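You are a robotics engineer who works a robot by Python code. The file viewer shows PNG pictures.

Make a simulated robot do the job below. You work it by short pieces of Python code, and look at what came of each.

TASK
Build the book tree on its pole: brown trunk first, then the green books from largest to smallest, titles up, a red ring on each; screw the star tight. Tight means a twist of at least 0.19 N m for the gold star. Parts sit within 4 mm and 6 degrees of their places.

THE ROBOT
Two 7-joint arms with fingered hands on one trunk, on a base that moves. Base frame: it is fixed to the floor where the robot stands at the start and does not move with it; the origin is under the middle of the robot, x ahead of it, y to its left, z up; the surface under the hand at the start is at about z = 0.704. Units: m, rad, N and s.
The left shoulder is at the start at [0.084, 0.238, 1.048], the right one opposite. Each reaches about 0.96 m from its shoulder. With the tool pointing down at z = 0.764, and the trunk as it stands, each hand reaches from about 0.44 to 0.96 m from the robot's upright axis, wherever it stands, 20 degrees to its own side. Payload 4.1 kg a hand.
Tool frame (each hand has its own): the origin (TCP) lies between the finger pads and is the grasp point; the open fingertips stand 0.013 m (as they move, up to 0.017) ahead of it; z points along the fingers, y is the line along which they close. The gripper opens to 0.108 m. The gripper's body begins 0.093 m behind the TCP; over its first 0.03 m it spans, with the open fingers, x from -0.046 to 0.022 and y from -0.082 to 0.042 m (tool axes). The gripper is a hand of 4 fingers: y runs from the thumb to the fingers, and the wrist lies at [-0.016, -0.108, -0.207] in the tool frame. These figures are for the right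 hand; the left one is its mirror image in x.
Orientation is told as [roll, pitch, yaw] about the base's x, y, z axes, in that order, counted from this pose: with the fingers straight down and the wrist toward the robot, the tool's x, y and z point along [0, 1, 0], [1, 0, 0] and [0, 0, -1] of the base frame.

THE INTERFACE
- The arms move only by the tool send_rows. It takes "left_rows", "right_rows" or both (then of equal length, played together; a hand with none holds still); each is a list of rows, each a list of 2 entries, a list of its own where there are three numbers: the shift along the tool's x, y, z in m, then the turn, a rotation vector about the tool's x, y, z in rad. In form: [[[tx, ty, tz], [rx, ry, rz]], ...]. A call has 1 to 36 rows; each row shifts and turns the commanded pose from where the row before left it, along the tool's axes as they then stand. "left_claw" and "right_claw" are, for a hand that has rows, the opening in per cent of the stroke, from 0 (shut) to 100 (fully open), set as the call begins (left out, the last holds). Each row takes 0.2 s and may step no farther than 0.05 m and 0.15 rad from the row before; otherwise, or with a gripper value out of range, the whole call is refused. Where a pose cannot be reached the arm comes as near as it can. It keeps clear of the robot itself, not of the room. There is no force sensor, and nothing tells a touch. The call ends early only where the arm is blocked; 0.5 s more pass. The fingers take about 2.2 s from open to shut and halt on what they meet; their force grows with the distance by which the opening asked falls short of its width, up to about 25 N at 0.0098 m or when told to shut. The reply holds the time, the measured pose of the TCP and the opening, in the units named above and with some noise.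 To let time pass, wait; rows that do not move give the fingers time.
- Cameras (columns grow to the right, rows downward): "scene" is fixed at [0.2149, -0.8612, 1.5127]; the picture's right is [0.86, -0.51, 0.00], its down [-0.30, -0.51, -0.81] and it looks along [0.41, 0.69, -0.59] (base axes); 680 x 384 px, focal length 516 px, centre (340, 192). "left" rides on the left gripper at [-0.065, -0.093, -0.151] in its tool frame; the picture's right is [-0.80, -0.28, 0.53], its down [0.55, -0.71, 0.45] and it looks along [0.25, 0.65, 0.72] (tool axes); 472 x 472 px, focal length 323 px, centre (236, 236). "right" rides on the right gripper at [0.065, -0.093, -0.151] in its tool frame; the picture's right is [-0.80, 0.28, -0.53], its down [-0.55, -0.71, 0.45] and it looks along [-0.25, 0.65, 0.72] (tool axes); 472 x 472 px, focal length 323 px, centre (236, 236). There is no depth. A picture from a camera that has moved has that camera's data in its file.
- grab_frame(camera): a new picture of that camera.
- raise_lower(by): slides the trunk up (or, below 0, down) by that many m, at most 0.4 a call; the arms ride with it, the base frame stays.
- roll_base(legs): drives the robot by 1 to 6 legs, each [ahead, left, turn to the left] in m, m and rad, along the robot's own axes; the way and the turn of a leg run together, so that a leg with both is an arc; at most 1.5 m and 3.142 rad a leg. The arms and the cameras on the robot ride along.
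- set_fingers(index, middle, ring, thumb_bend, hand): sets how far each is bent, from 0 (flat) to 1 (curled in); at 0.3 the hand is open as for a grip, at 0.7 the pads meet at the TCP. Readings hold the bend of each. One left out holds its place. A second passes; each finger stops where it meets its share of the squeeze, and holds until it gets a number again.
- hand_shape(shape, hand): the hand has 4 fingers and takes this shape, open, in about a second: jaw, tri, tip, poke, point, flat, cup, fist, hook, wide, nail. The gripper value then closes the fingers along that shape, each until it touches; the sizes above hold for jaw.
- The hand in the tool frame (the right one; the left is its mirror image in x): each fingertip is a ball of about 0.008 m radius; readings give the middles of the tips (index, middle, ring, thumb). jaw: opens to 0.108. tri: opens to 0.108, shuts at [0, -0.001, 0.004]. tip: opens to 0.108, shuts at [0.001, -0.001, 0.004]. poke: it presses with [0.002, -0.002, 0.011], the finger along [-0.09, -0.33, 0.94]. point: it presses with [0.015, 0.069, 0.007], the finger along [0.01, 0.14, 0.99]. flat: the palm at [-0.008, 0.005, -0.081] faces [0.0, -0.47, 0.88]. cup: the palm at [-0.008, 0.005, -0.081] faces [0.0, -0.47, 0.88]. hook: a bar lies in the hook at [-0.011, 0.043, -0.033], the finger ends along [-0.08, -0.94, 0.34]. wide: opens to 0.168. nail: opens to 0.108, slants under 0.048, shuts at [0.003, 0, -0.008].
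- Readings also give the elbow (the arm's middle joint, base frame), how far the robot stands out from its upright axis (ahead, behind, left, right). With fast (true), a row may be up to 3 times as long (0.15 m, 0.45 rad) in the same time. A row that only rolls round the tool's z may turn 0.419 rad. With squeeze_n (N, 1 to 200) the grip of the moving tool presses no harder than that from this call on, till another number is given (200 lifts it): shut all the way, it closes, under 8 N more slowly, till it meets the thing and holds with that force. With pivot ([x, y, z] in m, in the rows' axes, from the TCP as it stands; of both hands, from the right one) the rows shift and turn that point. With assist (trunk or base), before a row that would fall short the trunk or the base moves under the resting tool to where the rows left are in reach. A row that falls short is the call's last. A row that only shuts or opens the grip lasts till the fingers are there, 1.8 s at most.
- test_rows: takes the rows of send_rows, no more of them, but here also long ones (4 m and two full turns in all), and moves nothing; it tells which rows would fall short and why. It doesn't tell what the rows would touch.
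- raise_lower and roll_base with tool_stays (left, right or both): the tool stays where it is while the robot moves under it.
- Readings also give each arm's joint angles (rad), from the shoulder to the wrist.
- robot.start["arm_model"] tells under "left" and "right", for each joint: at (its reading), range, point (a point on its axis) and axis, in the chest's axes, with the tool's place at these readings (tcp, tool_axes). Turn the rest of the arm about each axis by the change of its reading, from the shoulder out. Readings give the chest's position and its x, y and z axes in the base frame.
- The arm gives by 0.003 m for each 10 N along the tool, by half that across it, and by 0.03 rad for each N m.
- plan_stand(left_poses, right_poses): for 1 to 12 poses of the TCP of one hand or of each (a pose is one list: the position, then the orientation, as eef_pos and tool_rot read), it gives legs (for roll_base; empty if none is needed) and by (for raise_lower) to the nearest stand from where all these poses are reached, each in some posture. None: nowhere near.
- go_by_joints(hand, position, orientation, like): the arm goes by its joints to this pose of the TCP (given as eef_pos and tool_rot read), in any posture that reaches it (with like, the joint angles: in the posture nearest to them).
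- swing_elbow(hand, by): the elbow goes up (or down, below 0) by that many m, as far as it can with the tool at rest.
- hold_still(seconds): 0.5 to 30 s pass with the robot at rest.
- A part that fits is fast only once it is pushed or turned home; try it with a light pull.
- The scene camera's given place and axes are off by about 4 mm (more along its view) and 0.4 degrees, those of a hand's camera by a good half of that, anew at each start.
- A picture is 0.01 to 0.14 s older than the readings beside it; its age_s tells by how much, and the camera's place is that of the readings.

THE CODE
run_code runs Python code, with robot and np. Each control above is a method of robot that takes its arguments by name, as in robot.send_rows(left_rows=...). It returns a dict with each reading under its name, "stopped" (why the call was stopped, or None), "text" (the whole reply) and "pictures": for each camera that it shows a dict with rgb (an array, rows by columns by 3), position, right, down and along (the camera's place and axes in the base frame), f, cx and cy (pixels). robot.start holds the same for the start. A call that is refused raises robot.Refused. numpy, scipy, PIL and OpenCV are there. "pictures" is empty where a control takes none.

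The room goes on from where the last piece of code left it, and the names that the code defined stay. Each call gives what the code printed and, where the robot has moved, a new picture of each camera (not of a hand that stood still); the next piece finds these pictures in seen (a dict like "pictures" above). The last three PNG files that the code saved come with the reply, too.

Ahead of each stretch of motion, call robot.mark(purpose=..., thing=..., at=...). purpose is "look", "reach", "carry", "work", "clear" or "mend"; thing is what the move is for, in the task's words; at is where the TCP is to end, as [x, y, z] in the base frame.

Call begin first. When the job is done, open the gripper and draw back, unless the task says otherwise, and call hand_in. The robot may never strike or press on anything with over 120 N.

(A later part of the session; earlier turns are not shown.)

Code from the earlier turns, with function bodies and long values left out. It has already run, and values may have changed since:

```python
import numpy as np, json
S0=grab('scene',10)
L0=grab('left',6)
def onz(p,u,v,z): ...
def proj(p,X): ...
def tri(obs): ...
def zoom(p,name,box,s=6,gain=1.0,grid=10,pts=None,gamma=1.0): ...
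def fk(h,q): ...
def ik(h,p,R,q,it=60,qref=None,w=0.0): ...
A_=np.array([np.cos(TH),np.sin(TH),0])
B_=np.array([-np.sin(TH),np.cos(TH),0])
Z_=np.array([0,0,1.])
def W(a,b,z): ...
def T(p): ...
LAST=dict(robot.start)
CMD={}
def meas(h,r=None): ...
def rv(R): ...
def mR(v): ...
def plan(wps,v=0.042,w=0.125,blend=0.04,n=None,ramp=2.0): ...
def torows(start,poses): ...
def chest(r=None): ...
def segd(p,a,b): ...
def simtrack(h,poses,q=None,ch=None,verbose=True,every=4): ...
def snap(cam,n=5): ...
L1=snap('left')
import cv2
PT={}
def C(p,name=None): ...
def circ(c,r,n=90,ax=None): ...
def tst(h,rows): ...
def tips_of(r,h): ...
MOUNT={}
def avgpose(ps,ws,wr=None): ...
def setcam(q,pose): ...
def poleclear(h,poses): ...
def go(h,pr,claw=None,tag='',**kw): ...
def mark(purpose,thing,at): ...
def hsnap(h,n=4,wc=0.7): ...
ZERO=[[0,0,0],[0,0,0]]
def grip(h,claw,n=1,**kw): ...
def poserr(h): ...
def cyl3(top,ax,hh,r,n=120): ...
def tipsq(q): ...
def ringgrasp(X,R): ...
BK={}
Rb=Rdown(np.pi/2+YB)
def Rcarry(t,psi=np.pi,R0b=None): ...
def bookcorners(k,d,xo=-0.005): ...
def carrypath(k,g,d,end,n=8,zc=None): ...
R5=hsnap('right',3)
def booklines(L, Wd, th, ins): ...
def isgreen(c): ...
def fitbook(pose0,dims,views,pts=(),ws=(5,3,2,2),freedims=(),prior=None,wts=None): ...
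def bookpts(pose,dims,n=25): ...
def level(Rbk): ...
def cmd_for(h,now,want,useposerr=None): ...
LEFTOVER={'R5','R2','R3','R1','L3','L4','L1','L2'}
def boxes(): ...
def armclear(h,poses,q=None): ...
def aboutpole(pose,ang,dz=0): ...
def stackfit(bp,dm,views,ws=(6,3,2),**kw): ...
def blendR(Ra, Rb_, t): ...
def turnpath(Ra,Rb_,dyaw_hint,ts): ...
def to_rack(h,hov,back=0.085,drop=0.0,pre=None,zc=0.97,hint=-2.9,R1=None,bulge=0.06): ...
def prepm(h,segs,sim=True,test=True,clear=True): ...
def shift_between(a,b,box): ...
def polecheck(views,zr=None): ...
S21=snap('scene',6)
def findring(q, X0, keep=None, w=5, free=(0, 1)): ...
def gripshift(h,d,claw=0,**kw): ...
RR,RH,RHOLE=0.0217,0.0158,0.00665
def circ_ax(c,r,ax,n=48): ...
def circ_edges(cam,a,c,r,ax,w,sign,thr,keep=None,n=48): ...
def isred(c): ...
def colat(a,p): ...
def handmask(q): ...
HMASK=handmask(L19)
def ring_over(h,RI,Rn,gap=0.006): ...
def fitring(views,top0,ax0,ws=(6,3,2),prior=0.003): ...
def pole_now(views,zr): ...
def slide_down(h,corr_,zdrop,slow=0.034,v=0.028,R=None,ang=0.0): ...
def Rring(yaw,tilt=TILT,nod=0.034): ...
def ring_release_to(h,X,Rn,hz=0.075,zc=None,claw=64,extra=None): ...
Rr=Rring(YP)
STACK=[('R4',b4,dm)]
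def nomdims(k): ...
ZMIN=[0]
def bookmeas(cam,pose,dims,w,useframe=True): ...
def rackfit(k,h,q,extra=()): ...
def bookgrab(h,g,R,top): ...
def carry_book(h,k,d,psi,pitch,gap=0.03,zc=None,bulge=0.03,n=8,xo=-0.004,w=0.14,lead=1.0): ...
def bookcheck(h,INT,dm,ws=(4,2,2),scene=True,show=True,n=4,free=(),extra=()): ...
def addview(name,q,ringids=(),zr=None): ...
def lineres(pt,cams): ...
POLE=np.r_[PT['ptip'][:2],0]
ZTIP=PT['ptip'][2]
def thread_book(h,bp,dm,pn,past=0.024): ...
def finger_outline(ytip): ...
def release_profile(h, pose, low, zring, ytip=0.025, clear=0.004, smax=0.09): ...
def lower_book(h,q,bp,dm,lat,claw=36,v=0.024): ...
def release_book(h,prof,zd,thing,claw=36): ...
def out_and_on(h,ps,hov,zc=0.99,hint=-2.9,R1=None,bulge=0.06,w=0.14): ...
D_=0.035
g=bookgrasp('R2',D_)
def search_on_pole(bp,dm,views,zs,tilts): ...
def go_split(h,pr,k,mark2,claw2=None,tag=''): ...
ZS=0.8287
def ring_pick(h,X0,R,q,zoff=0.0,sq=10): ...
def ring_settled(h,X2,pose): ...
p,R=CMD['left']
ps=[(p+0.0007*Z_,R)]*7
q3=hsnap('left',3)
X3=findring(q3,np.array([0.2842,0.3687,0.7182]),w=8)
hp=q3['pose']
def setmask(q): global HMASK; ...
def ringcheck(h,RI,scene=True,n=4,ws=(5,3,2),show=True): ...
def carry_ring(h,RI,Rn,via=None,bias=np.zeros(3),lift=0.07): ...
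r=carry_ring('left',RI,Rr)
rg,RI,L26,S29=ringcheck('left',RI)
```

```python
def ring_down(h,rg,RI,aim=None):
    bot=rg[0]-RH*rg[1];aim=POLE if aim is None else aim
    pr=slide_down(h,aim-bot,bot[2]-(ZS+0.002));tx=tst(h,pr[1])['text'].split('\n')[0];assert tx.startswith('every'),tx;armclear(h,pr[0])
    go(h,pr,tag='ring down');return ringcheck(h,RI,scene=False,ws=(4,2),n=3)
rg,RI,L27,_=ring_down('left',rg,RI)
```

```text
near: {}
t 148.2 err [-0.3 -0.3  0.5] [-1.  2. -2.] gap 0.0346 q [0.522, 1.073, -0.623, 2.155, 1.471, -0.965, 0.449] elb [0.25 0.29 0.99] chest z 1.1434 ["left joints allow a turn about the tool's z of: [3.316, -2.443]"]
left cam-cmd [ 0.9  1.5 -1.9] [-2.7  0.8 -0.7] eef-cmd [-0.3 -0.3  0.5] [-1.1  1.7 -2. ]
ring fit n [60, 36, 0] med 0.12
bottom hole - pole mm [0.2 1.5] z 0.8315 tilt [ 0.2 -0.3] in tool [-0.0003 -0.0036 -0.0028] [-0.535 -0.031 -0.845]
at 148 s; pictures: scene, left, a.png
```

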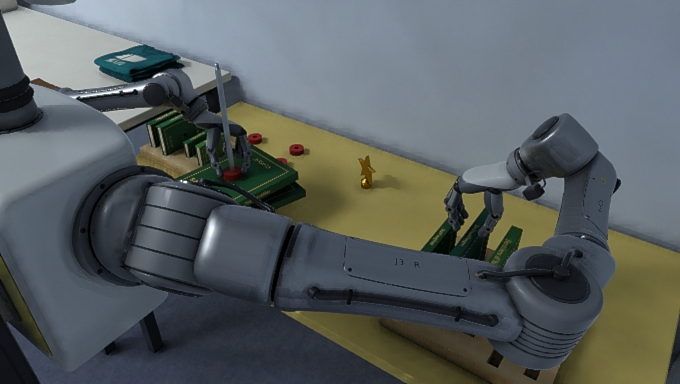

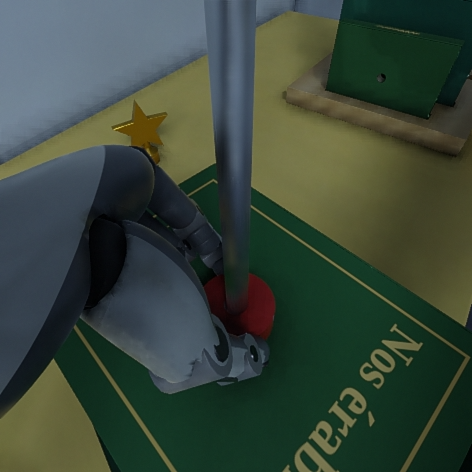

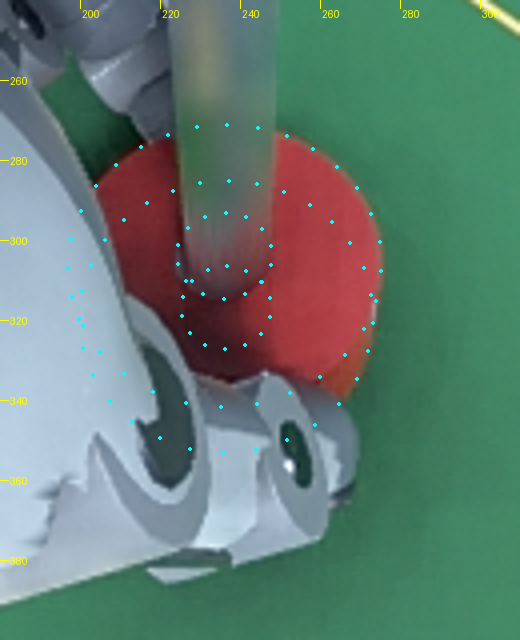

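```python
zoom(L0,'a.png',(0,330,140,472),6,1.5,gamma=0.8,grid=10)
zoom(S21,'b.png',(90,30,260,160),6,1.0,gamma=0.9,grid=10)
print(tri([(C(S21),231,72.3),(C(L0),43.5,370)]))
```

```text
(array([0.742 , 0.7735, 0.8004]), [array([-0.3,  0.6]), array([-1.2, -1. ])])
at 148 s; pictures: a.png, b.png
```

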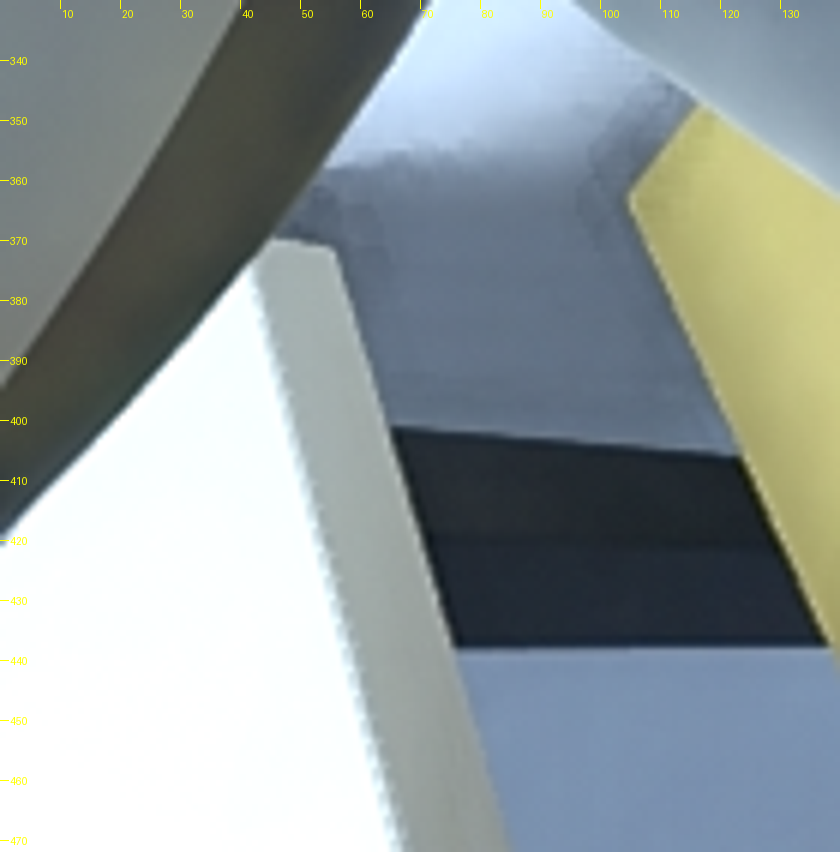

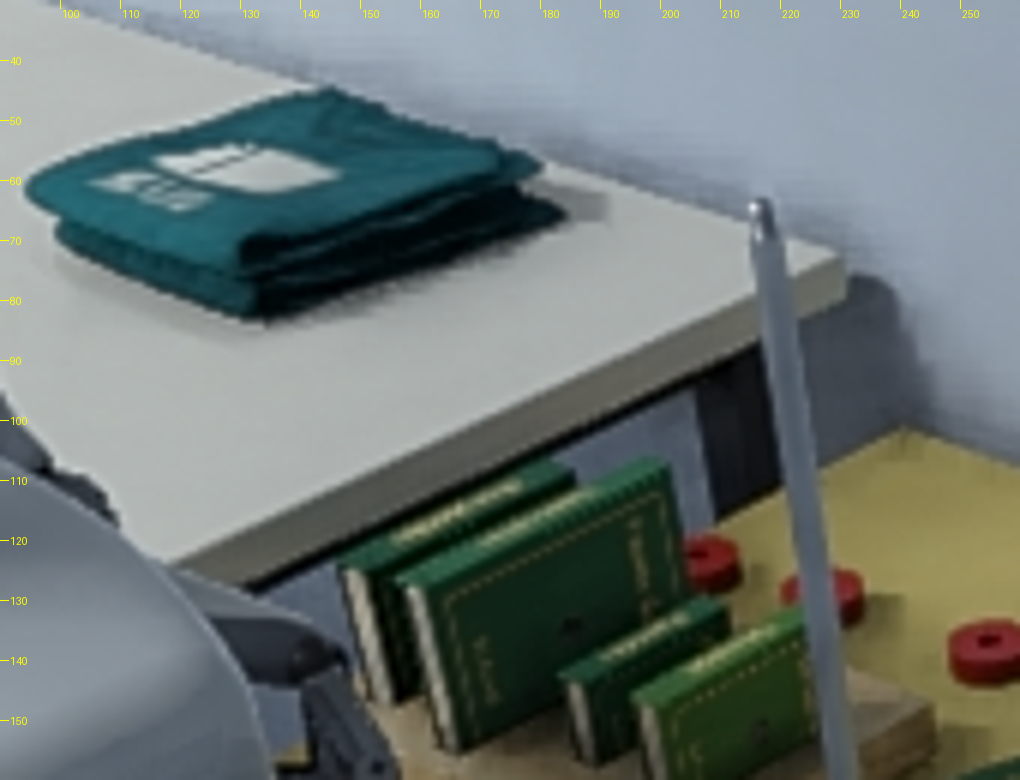

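```python
cS=C(S21)
print('top corner',tri([(cS,230.6,72.3),(C(L0),41.5,369)]),'bottom',tri([(cS,231,80),(C(L0),56,371.5)]))
for z in(0.79,0.80,0.81):
    print(z,T(onz(cS,119,124.3,z)),T(onz(cS,200,86,z)),T(onz(C(L0),66,471,z)),T(onz(C(L0),50,405,z)))
zoom(L1,'a.png',(0,300,240,472),5,1.0,gamma=0.9,grid=20,pts=proj(C(L1),np.array([W(a,0.40,0.80) for a in np.arange(0.3,1.0,0.02)])))
zoom(R5,'b.png',(200,0,400,140),5,1.0,gamma=0.9,grid=20,pts=proj(C(R5),np.array([W(a,0.40,0.80) for a in np.arange(0.0,1.0,0.02)])))
```

```text
top corner (array([0.7415, 0.7726, 0.8027]), [array([-0.1,  0.1]), array([-0.2, -0.2])]) bottom (array([0.7404, 0.773 , 0.776 ]), [array([ 0.2, -0.3]), array([0.4, 0.4])])
0.79 [0.557  0.4157 0.79  ] [0.8749 0.4236 0.79  ] [0.8266 0.4136 0.79  ] [0.935  0.4134 0.79  ]
0.8 [0.5471 0.3978 0.8   ] [0.8607 0.4057 0.8   ] [0.8175 0.4025 0.8   ] [0.9225 0.4023 0.8   ]
0.81 [0.5372 0.38   0.81  ] [0.8464 0.3877 0.81  ] [0.8085 0.3913 0.81  ] [0.91   0.3911 0.81  ]
at 148 s; pictures: a.png, b.png
```

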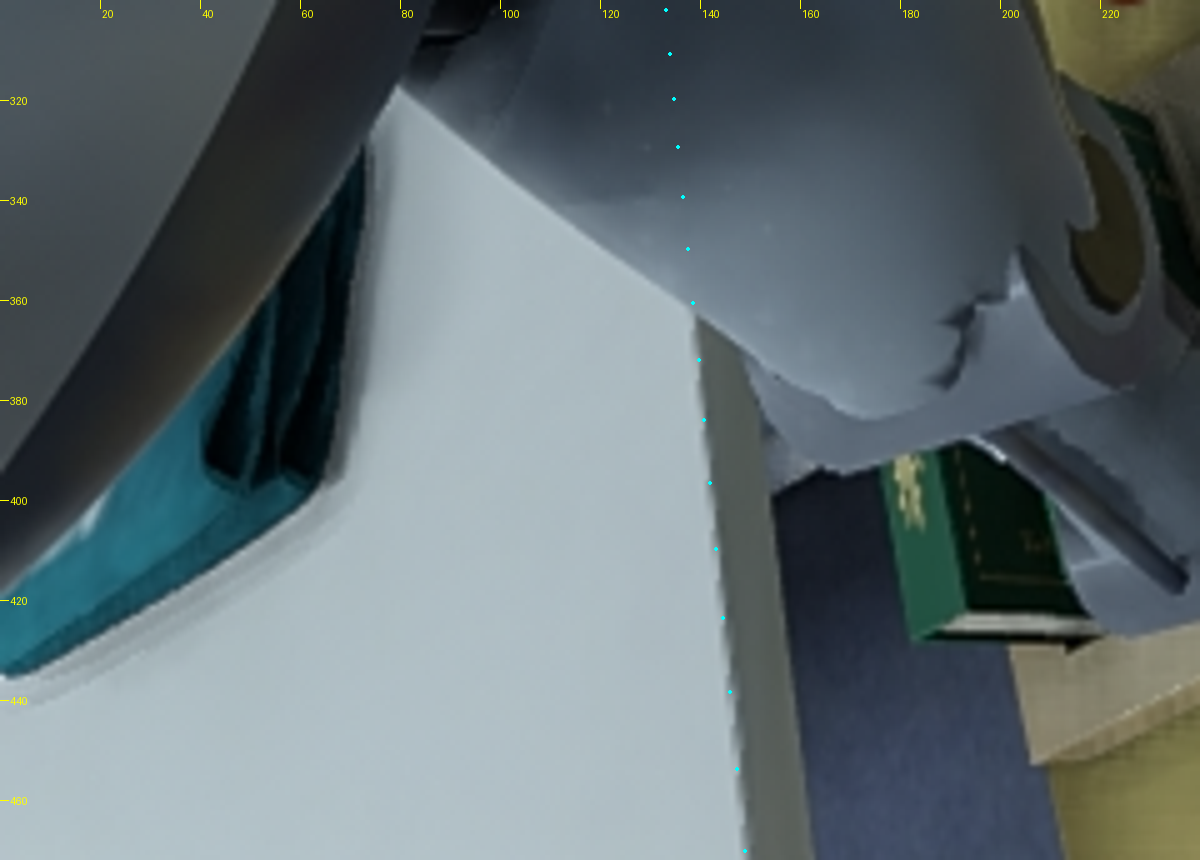

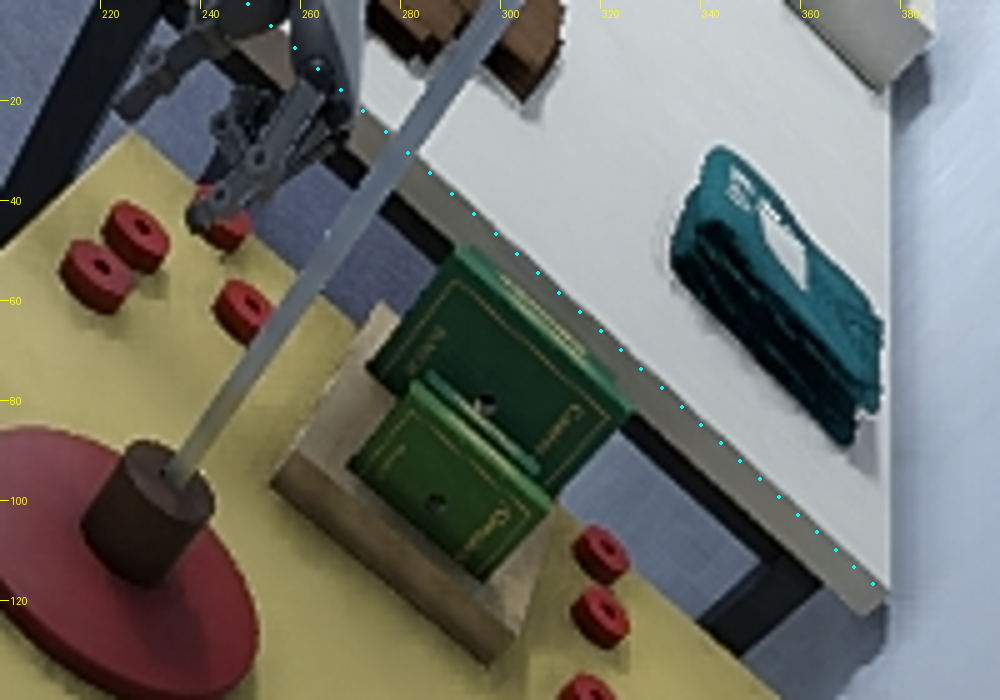

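```python
def boxes():
    bx={'table':([0.365,-1.04,0.66],[1.0,0.37,0.7024]),'rrack':([0.43,-0.89,0.70],[0.745,-0.54,0.733]),'lrack':([0.558,0.093,0.70],[0.745,0.36,0.733]),'wall':([0,-1.3,0],[1.2,-1.11,2]),'back':([1.02,-1.2,0],[1.3,1,2]),'table2':([-0.6,0.394,0.73],[1.0,1.3,0.803]),'cloth':([-0.6,0.50,0.73],[1.0,1.3,0.86])}
    for k in LEFTOVER:
        b=BK[k];bx[k]=([b['c'][0]-b['L']/2,b['c'][1]-0.011,0.71],[b['c'][0]+b['L']/2,b['c'][1]+0.011,b['top']])
    if STARON[0]:bx['star']=([0.78,-0.315,0.7],[0.86,-0.235,0.802])
    return bx
STARON=[True]
def handsph(h,shape,half):
    S=[]
    for x in(-0.035,-0.013,0.009):
        for t in np.linspace(0,1,5):S.append(('palm',(x,0.027-0.08*t,-0.09-0.043*t),0.017))
    S+=[('flange',(-0.016,-0.07,-0.157),0.042),('thumb',(-0.002,-0.032,-0.09),0.018),('thumb',(-0.004,-0.034-0.2*half,-0.052),0.014),('thumb',(-0.005,-0.016-0.75*half,-0.02),0.011),('ttip',(-0.003,-half-0.008,0.003),0.009)]
    S+=[('index',(0.010,0.03+0.32*half,-0.04),0.01),('index',(0.005,0.02+0.68*half,-0.014),0.009),('itip',(0.002,half+0.008,0.004),0.009)]
    if shape=='tip':S+=[('curl',(-0.01,0.025,-0.031),0.01),('curl',(-0.028,0.02,-0.036),0.01),('curl',(-0.01,-0.003,-0.04),0.01),('curl',(-0.028,-0.005,-0.045),0.01)]
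    else:
        J=finger_outline(half+0.008)[1]
        for x in(-0.01,-0.028):S+=[('finger',(x,*J[1]),0.0095),('finger',(x,*J[2]),0.009),('ftip',(x,*J[3]),0.009)]
    sx=1 if h=='right' else -1
    return [(n,np.array(p)*[sx,1,1],r) for n,p,r in S]
def stackdist(x,r_):
    d=9
    for k,(c,R),dm_ in STACK:
        l=R.T@(x-c);hh=np.array([dm_[0],dm_[2],dm_[1]])/2;d=min(d,np.linalg.norm(l-np.clip(l,-hh,hh))-r_)
    return d
def armclear(h,poses,q=None,shape=None,half=None,show=True,thr=0.04,ch=None):
    c,Rc=ch or chest();q=np.array(LAST[h+'_joint angles'] if q is None else q);best={}
    HS=handsph(h,shape or LAST[h+'_shape'],half or max(0.017,LAST[h+'_finger_gap']/2));bx=boxes();LO=np.array([v[0] for v in bx.values()]);HI=np.array([v[1] for v in bx.values()]);names=list(bx)
    for i,(p,R) in enumerate(poses):
        q,e=ik(h,Rc.T@(p-c),Rc.T@R,q,30);_,_,Ps,As=fk(h,q);Pw=c+Ps@Rc.T;Aw=As@Rc.T
        fa=Pw[4]+((Pw[5]-Pw[4])@Aw[4])*Aw[4];u=(Pw[5]-fa)/np.linalg.norm(Pw[5]-fa)
        sph=[('elbow',Pw[3],0.09)]+[('fore',Pw[4]+t*(fa-Pw[4]),0.055-0.01*t) for t in np.linspace(0,1,6)]+[('wrist',Pw[5],0.055),('wrist',Pw[5]+0.025*u,0.05),('cam',p+R@MOUNT[h][0],0.025)]
        sph+=[(n,p+R@x,r_) for n,x,r_ in HS]
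        for nm,x,r_ in sph:
            xt=T(x);ds=np.linalg.norm(xt-np.clip(xt,LO,HI),axis=1)-r_
            for k,d in list(zip(names,ds))+[('stack',stackdist(x,r_)),('pole',segd(x,POLE+0.72*Z_,POLE+ZTIP*Z_)-r_-0.006)]:
                if k=='table' and nm in('ttip','itip','thumb','index','curl'):continue
                if d<best.get(k,(thr,))[0]:best[k]=(float(round(d,3)),nm,i)
    if show:print('near:',best)
    return best,q
def evalring(i,yaws,start,ch=None,q0=None):
    for yaw in yaws:
        R=Rring(yaw);g_=ringgrasp(PT['r%d'%i],R);hov=g_+0.1*Z_
        ps=plan([start,(start[0]-0.075*start[1][:,2],start[1]),(hov+0.03*Z_,R),(g_,R)],w=0.12)
        q,w,m=simtrack('left',ps,q=q0,ch=ch,verbose=False);c,Rc=ch or chest();err=np.linalg.norm(c+Rc@fk('left',q)[0]-g_)
        print('ring',i,'yaw',yaw,q.round(2),'m %.2f err %.3f'%(m,err),end=' ');armclear('left',ps[-1:],q,shape='tip',half=0.035,ch=ch)
evalring(1,(-0.3,0,0.2,0.5),CMD['left'])
evalring(0,(0.9,1.2,1.4,1.57),CMD['left'])
evalring(7,(-0.5,-0.2,0.1),CMD['left'])
evalring(8,(-0.3,0,0.3),CMD['left'])
```

```text
ring 1 yaw -0.3 [ 0.04  1.2  -0.22  1.54  1.94 -0.96 -0.34] m 0.37 err 0.000 near: {'table2': (0.017, 'flange', 0), 'lrack': (0.013, 'index', 0), 'L3': (0.027, 'palm', 0), 'L4': (0.028, 'palm', 0)}
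ring 1 yaw 0 [-0.1   1.29 -0.25  1.73  1.78 -0.61  0.05] m 0.37 err 0.000 near: {'table2': (0.023, 'wrist', 0), 'lrack': (0.012, 'index', 0), 'L3': (0.031, 'index', 0)}
ring 1 yaw 0.2 [-0.16  1.36 -0.37  1.85  1.41 -0.35  0.57] m 0.37 err 0.000 near: {'table2': (0.036, 'wrist', 0), 'lrack': (0.013, 'index', 0), 'L3': (0.033, 'itip', 0)}
ring 1 yaw 0.5 [-0.3   1.15 -0.2   1.93  0.7  -0.51  1.24] m 0.30 err 0.000 near: {'lrack': (0.017, 'itip', 0), 'L3': (0.036, 'itip', 0)}
ring 0 yaw 0.9 [-0.48  0.95  0.06  1.95  0.44 -0.68  1.49] m 0.24 err 0.000 near: {'table2': (-0.017, 'palm', 0)}
ring 0 yaw 1.2 [-0.43  0.83  0.03  2.    0.15 -0.93  1.81] m 0.19 err 0.000 near: {'table2': (-0.002, 'palm', 0)}
ring 0 yaw 1.4 [-0.39  0.8  -0.02  2.02  0.02 -1.12  2.02] m 0.15 err 0.000 near: {'table2': (0.011, 'palm', 0)}
ring 0 yaw 1.57 [-0.34  0.79 -0.07  2.03 -0.05 -1.28  2.17] m 0.12 err 0.000 near: {'table2': (0.017, 'index', 0)}
ring 7 yaw -0.5 [ 0.89  0.61 -0.63  0.84  1.67 -1.07 -0.31] m 0.37 err 0.000 near: {'L1': (0.03, 'flange', 0)}
ring 7 yaw -0.2 [ 0.75  0.71 -0.7   1.21  1.41 -0.8   0.24] m 0.37 err 0.000 near: {'L1': (0.019, 'flange', 0)}
ring 7 yaw 0.1 [ 0.64  0.74 -0.74  1.4   0.94 -0.7   0.88] m 0.37 err 0.000 near: {'stack': (0.033, 'fore', 0), 'L1': (0.029, 'flange', 0)}
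ring 8 yaw -0.3 [ 1.12  0.41 -0.52  0.27  1.62 -1.01 -0.46] m 0.24 err 0.037 near: {}
ring 8 yaw 0 [ 0.95  0.53 -0.69  0.72  1.42 -0.74  0.18] m 0.37 err 0.000 near: {}
ring 8 yaw 0.3 [ 0.82  0.58 -0.77  1.02  0.87 -0.64  0.97] m 0.37 err 0.000 near: {'stack': (0.029, 'fore', 0)}
at 148 s; pictures: none, as the robot has not moved
```

```python
def ring_release_to(h,X,Rn,hz=0.075,zc=None,claw=60,extra=None,thing='red ring',bulge=0.03):
    p0,R=CMD[h];g_=ringgrasp(X,Rn);hov=g_+hz*Z_;p1=p0-0.075*R[:,2]
    mid=hov+0.35*(p1-hov)*[1,1,0]+bulge*A_;mid[2]=zc or max(p1[2]-0.02,hov[2]+0.03)
    Rm=R@mR(0.75*rv(R.T@Rn))
    pr=prepm(h,[([(p1,R)]+(extra or [(mid,Rm)])+[(hov,Rn)],dict(v=0.038,blend=0.03,ramp=2.5))])
    return pr,g_
def do_release_to(h,pr,g_,claw=60,thing='red ring'):
    mark('clear','red ring',CMD[h][0]-0.075*CMD[h][1][:,2]);grip(h,claw)
    mark('reach',thing,g_);return go(h,pr,tag='to '+thing)
Rr1=Rring(0.12)
pr,g_=ring_release_to('left',PT['r1'],Rr1,bulge=-0.015)
```

```text
n 13 q [-0.22  1.49 -0.19  1.92  1.68 -0.45  0.41] arm-pole 0.14 margin 0.33 hand-pole (np.float64(0.02), 0, 6)
near: {'pole': (0.008, 'ttip', 0), 'stack': (0.013, 'ttip', 0)}
every row is in reach
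at 148 s; pictures: scene
```

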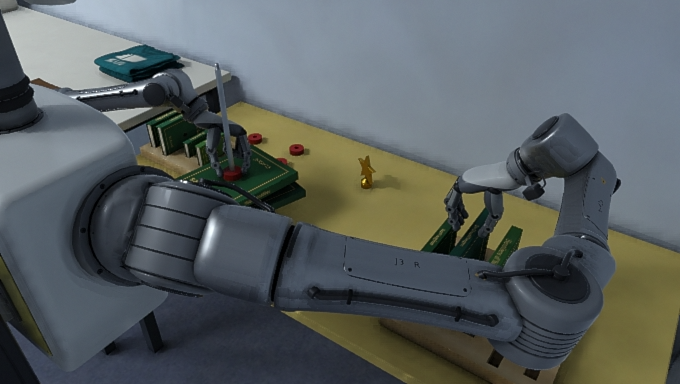

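```python
armclear('left',pr[0],half=0.035)
r=do_release_to('left',pr,g_)
ZS=ZS+RH
L28=hsnap('left',3);S30=snap('scene',3);R17=hsnap('right',3)
def ringtop_check(views,ZS):
    c=views[0];u=proj(c,POLE+ZS*Z_);x0,y0=int(u[0]-45),int(u[1]-35)
    zoom(c,'c.png',(x0,y0,x0+90,y0+70),7,1.7,gamma=0.7,grid=20,pts=proj(c,cyl3(POLE+ZS*Z_,Z_,RH,RR,16)))
ringtop_check([C(S30)],ZS)
def rackfit(k,h,q,extra=(),R=None):
    R=Rb if R is None else R
    dm_=nomdims(k);b=BK[k];c=W(0.588 if k[0]=='R' else b['c'][0],b['c'][1],b['top']-dm_[1]/2);ZMIN[0]=0.745
    try: bp_,dm_,Ms=fitbook((c,R),dm_,[C(q)]+list(extra),ws=(5,3,2),freedims=(2,),prior=[.003,.003,.0003,.02,.02,.02])
    finally: ZMIN[0]=0
    print('centre',T(bp_[0]),'was',T(c),'top z %.4f'%(bp_[0][2]+dm_[1]/2),'rot',np.degrees(rv(R.T@bp_[1])).round(1))
    zoom(q,'a.png',(0,100,472,472),2.2,2.2,gamma=0.7,grid=20,pts=proj(C(q),bookpts(bp_,dm_,14)));return bp_,dm_
bp,dm=rackfit('R2','right',R17,[C(S0)]);print(R17['pose'][0]-CMD['right'][0])
```

```text
near: {'pole': (0.019, 'curl', 0), 'stack': (0.013, 'itip', 0), 'L3': (0.032, 'index', 12)}
t 149.7 err [-0.1  1.   0.6] [-1.  2. -2.] gap 0.0668 q [0.522, 1.075, -0.623, 2.155, 1.471, -0.965, 0.449] elb [0.25 0.29 0.99] chest z 1.1434 ["left joints allow a turn about the tool's z of: [3.316, -2.443]"]
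t 153.4 err [0.7 1.6 0.9] [-3.  4.  1.] gap 0.0669 q [-0.22, 1.515, -0.208, 1.927, 1.698, -0.429, 0.405] elb [0.06 0.36 1.11] chest z 1.1422 ["left joints allow a turn about the tool's z of: [0.0, 0.0]"]
left cam-cmd [ 1.3  1.  -0.9] [-4.8  4.3  1.1] eef-cmd [0.7 1.6 0.9] [-3.4  3.8  0.9]
right cam-cmd [-1.9 -0.4  0.8] [-4.5  4.4 -3.1] eef-cmd [-1.8  0.1 -1.1] [-3.4  5.  -0.8]
fit: n [178, 126] med 0.19 dims [0.2187 0.164  0.0173 0.0149 0.0156]
centre [ 0.586  -0.648   0.7951] was [ 0.588  -0.6469  0.7926] top z 0.8771 rot [ 0.1  0.1 -0.2]
[-0.0014 -0.0001 -0.0001]
at 153 s; pictures: scene, left, c.png, a.png
```

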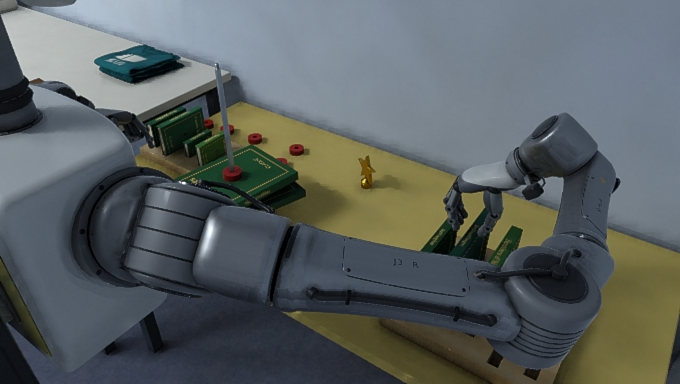

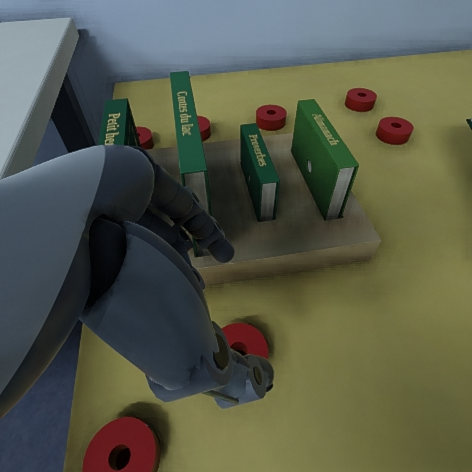

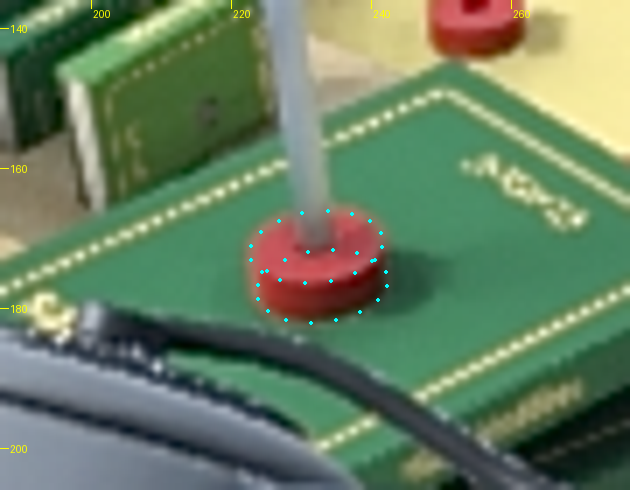

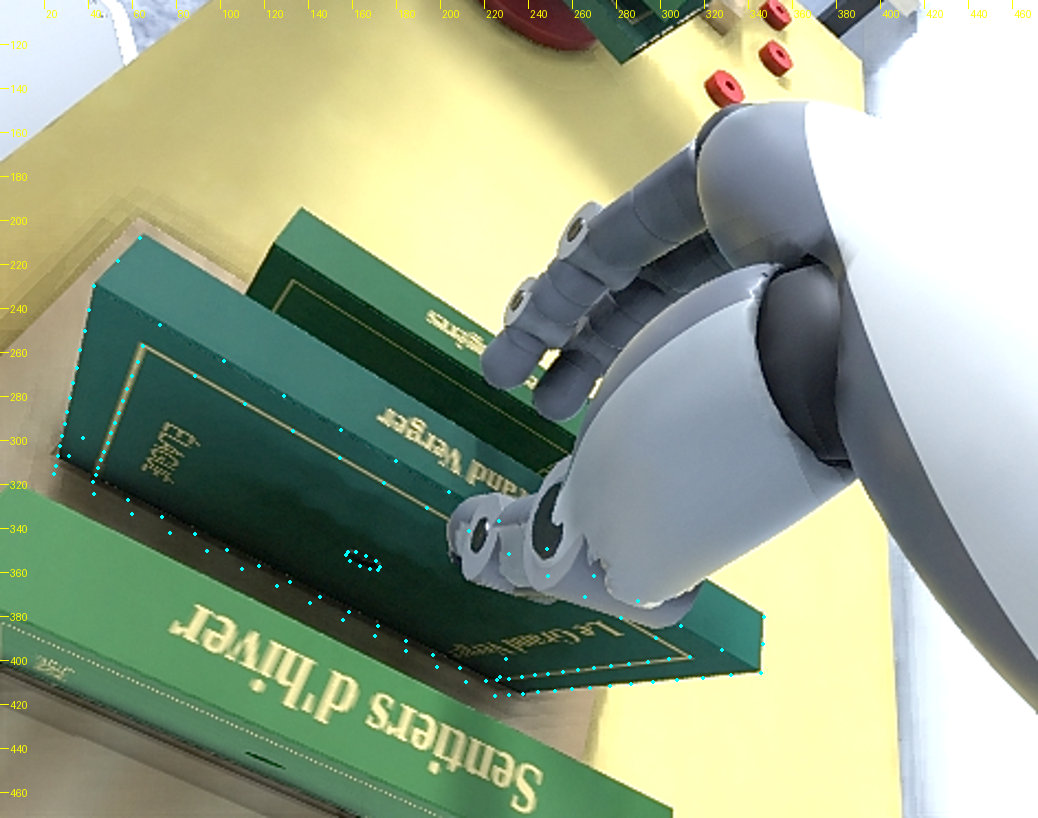

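```python
import inspect
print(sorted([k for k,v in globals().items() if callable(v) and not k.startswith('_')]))
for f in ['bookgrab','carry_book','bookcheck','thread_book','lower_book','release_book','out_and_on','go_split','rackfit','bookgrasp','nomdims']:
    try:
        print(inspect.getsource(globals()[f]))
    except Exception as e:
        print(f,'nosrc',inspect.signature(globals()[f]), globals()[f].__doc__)
print(D_,g,dm,ZS,LEFTOVER)
print(poserr('right'))
```

```text
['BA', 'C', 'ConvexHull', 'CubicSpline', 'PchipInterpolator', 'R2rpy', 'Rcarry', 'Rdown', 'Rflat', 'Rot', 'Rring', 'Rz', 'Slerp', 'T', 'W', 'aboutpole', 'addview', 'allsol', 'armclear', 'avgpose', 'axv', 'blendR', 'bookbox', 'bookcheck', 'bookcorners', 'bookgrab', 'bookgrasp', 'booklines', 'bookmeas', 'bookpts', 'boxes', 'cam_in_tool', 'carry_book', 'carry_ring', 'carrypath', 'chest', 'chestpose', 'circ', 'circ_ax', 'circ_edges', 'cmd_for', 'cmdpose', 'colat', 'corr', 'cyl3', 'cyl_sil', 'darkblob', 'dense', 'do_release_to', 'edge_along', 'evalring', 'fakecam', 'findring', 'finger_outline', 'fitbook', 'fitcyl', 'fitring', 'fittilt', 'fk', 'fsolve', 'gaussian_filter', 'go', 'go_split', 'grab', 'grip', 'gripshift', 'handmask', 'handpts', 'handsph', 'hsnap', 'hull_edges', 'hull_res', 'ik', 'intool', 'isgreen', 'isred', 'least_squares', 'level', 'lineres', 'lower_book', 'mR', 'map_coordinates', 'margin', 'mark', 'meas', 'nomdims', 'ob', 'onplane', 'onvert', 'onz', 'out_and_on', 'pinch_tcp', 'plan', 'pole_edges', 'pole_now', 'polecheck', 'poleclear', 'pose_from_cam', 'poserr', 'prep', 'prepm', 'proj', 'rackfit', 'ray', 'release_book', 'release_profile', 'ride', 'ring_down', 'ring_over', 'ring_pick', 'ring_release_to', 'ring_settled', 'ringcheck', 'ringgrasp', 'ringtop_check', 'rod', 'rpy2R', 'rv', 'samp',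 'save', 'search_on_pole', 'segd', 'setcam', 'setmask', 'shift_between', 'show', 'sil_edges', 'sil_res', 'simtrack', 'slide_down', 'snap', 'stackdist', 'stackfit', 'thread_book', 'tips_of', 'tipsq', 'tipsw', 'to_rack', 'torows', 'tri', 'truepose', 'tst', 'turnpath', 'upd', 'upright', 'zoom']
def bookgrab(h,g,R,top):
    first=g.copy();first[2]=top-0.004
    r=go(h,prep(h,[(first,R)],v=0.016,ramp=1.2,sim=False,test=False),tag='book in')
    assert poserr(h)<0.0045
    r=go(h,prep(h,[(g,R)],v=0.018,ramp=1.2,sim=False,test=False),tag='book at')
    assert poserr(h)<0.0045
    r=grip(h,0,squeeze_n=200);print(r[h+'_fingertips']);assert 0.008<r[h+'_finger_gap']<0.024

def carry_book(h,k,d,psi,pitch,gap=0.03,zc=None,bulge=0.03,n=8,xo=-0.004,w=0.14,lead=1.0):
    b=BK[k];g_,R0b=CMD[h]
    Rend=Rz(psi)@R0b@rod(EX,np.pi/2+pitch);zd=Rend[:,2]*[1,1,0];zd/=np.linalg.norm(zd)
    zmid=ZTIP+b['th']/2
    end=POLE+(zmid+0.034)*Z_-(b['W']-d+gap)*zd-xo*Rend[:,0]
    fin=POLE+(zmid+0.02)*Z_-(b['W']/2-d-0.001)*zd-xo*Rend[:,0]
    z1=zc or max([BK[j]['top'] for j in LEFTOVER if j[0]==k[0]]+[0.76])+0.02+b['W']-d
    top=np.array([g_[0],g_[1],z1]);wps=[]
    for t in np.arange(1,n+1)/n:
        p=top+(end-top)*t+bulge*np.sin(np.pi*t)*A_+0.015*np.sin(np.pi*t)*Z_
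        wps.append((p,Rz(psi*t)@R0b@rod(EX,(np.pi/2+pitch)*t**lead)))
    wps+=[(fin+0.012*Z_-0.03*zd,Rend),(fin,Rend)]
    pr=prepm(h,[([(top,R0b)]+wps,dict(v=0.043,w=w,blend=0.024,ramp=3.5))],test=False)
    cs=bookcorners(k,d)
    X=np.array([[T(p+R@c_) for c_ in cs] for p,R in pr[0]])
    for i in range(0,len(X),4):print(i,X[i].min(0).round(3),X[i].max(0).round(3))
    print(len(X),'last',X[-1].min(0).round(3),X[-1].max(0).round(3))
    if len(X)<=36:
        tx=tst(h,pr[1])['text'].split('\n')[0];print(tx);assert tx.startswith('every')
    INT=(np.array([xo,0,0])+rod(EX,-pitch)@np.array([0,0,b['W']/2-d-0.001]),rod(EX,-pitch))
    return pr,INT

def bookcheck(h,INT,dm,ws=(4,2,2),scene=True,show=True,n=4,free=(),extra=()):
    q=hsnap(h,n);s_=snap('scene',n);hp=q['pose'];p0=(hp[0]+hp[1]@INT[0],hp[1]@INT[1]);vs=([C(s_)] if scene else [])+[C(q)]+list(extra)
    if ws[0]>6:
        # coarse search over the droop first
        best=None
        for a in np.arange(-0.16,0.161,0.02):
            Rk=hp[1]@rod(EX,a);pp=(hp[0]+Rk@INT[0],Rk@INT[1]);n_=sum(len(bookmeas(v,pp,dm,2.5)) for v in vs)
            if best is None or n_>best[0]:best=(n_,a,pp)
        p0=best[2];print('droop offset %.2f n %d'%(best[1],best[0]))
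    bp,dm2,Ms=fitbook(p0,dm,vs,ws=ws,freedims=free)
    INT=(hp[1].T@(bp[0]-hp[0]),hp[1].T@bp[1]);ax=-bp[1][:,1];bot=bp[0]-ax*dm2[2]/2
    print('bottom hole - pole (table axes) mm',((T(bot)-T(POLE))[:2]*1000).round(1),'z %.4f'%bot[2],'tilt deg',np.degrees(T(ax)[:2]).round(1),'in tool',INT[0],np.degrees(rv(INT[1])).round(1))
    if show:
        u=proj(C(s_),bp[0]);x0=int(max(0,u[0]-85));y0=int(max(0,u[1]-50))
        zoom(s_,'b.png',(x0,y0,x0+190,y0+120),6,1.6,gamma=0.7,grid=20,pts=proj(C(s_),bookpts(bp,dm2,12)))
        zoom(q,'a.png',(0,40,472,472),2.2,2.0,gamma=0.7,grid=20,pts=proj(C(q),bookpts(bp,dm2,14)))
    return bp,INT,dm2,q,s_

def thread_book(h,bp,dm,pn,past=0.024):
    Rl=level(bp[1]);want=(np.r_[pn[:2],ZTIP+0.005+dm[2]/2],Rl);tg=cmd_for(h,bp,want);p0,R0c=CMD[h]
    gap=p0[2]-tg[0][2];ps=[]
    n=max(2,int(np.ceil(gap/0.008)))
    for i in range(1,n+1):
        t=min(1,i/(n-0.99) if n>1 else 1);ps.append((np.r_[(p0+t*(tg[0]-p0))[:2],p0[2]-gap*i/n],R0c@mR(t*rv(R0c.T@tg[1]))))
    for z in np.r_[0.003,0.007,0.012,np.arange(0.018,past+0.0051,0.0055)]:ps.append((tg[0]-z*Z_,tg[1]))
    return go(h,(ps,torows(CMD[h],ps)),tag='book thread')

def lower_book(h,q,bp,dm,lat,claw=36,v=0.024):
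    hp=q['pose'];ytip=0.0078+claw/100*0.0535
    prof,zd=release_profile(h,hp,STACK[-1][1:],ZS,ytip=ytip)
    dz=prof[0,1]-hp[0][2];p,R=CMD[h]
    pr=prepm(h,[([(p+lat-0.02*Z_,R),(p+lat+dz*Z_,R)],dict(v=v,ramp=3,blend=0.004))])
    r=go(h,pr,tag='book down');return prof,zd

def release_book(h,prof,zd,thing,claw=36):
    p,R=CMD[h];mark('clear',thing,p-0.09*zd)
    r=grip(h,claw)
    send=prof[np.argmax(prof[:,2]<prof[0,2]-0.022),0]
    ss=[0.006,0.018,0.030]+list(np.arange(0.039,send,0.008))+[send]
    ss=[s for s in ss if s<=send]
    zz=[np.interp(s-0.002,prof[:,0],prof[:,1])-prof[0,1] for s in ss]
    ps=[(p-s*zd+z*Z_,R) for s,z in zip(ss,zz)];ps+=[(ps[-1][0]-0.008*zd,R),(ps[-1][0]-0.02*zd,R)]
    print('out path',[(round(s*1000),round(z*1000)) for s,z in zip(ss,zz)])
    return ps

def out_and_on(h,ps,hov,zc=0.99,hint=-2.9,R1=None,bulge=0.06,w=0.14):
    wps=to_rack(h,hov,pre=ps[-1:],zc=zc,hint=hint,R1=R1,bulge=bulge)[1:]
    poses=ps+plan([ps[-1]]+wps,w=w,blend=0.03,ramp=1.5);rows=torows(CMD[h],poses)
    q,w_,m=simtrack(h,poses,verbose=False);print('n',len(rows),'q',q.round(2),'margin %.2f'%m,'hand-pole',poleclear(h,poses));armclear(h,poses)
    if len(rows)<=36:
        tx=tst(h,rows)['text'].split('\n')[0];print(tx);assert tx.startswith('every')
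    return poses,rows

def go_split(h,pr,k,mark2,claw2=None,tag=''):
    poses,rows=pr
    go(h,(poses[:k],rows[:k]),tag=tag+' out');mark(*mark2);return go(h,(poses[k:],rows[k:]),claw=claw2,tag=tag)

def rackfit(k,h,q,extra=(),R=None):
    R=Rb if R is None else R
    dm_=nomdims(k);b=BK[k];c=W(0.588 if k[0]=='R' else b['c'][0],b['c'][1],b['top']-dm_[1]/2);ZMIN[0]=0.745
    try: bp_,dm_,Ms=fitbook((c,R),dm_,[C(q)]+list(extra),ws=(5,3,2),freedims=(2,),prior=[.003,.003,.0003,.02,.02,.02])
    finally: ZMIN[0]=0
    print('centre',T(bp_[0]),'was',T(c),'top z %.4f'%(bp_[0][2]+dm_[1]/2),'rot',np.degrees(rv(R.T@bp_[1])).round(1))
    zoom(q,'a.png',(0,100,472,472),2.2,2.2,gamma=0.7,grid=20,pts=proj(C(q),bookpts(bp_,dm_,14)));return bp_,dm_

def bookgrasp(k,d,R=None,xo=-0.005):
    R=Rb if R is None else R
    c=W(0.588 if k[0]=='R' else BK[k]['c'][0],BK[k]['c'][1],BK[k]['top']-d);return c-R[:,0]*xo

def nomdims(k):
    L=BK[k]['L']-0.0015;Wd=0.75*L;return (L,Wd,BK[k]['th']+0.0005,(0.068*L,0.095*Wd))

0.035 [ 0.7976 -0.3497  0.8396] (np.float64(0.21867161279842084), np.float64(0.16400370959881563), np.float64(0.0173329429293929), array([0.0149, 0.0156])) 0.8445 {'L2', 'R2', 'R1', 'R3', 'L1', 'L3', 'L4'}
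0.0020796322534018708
at 153 s; pictures: none, as the robot has not moved
```

```python
h='right'
print(T(g),T(CMD[h][0]),T(meas(h)[0]) if callable(meas) else None)
g=g-0.0005*B_
mark('reach','green book (3rd largest)',g)
bookgrab(h,g,Rb,BK['R2']['top'])
LEFTOVER.discard('R2')
pr,INT=carry_book(h,'R2',D_,np.pi-0.25,0.11,lead=0.9)
```

```text
[ 0.583  -0.6469  0.8396] [ 0.583  -0.6469  0.8996] [ 0.5814 -0.6461  0.8985]
t 154.4 err [-1.4 -0.9 -1.1] [-3.  5. -1.] gap 0.0286 q [0.74, 1.21, -0.738, 1.281, -1.114, 1.422, 1.646] elb [ 0.27 -0.83  1.07] chest z 1.1422 ["right joints allow a turn about the tool's z of: [1.047, -4.887]"]
t 155.4 err [-2.7  0.7 -1.1] [-3.  3. -2.] gap 0.0286 q [0.709, 1.182, -0.752, 1.26, -1.129, 1.386, 1.611] elb [ 0.27 -0.82  1.05] chest z 1.1422 ["right joints allow a turn about the tool's z of: [1.047, -4.887]"]
t 156.9 err [-2.6  0.6 -0.8] [-4.  2. -1.] gap 0.0107 q [0.709, 1.182, -0.752, 1.26, -1.129, 1.386, 1.607] elb [ 0.27 -0.82  1.05] chest z 1.1421 ["right joints allow a turn about the tool's z of: [1.047, -4.887]"]
[[0.0082, 0.0135, 0.0048], [-0.01, 0.0139, 0.0035], [-0.0285, 0.0145, -0.0002], [0.0001, -0.0162, 0.003]]
n 33 q [ 1.41  0.83 -1.03  1.98 -1.62  0.73  0.17] arm-pole 0.28 margin 0.22 hand-pole (np.float64(0.026), 32, 7)
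near: {'R3': (0.016, 'thumb', 0), 'R1': (0.011, 'finger', 0), 'pole': (0.024, 'itip', 32)}
0 [ 0.478 -0.657  0.723] [ 0.698 -0.637  0.885]
4 [ 0.478 -0.658  0.865] [ 0.698 -0.635  1.027]
8 [ 0.478 -0.674  0.909] [ 0.706 -0.515  1.07 ]
12 [ 0.491 -0.649  0.952] [ 0.708 -0.409  1.098]
16 [ 0.515 -0.57   1.001] [ 0.684 -0.332  1.12 ]
20 [ 0.471 -0.494  1.052] [ 0.69  -0.235  1.136]
24 [ 0.406 -0.413  1.102] [ 0.678 -0.144  1.148]
28 [ 0.364 -0.302  1.137] [ 0.619 -0.088  1.172]
32 [ 0.389 -0.196  1.124] [0.642 0.015 1.16 ]
33 last [ 0.389 -0.196  1.124] [0.642 0.015 1.16 ]
every row is in reach
at 157 s; pictures: scene, right
```

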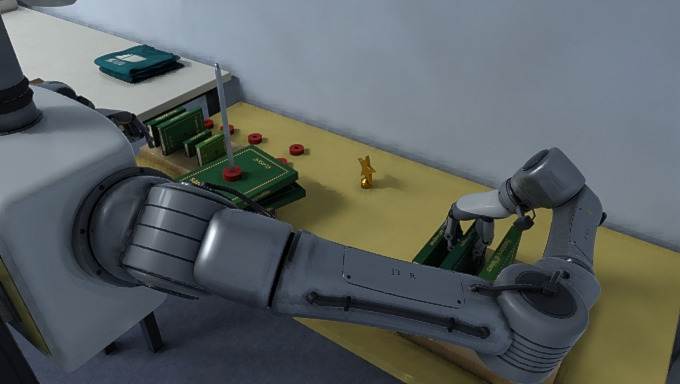

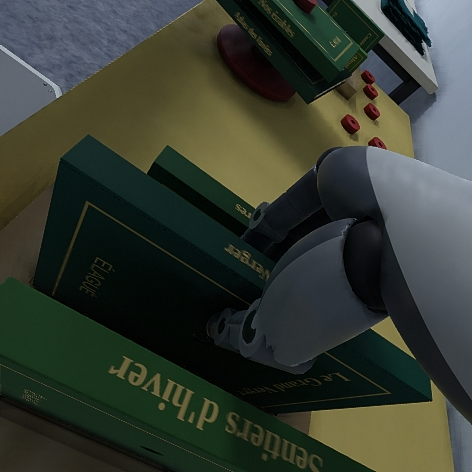

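```python
mark('carry','green book (3rd largest)',pr[0][-1][0])
r=go(h,pr,tag='book over')
bp,INT,dm,q,s_=bookcheck(h,INT,dm,ws=(7,4,2,2),free=(0,1,2,3,4));print(dm)
```

```text
t 164.8 err [ 1.5 -1.  -0.6] [-3.  5. -0.] gap 0.0103 q [1.276, 0.756, -0.859, 2.0, -1.702, 0.878, 0.166] elb [ 0.43 -0.66  1.12] chest z 1.1453 ["right joints allow a turn about the tool's z of: [4.014, -1.222]"]
right cam-cmd [ 0.  -1.8  0.2] [-3.6  5.8 -3.4] eef-cmd [ 1.5 -1.  -0.6] [-3.2  4.5 -0.1]
droop offset 0.04 n 218
fit: n [132, 237] med 0.09 dims [ 0.2195  0.1403  0.0339  0.0148 -0.0052]
bottom hole - pole (table axes) mm [-2.1  8.5] z 1.1133 tilt deg [ 3.1 -1.1] in tool [-0.0075  0.0119  0.0528] [-5.8 -1.1  3.1]
(np.float64(0.2195130201471437), np.float64(0.14034554307602545), np.float64(0.03386004627489682), array([ 0.0148, -0.0052]))
at 165 s; pictures: scene, right, b.png, a.png
```

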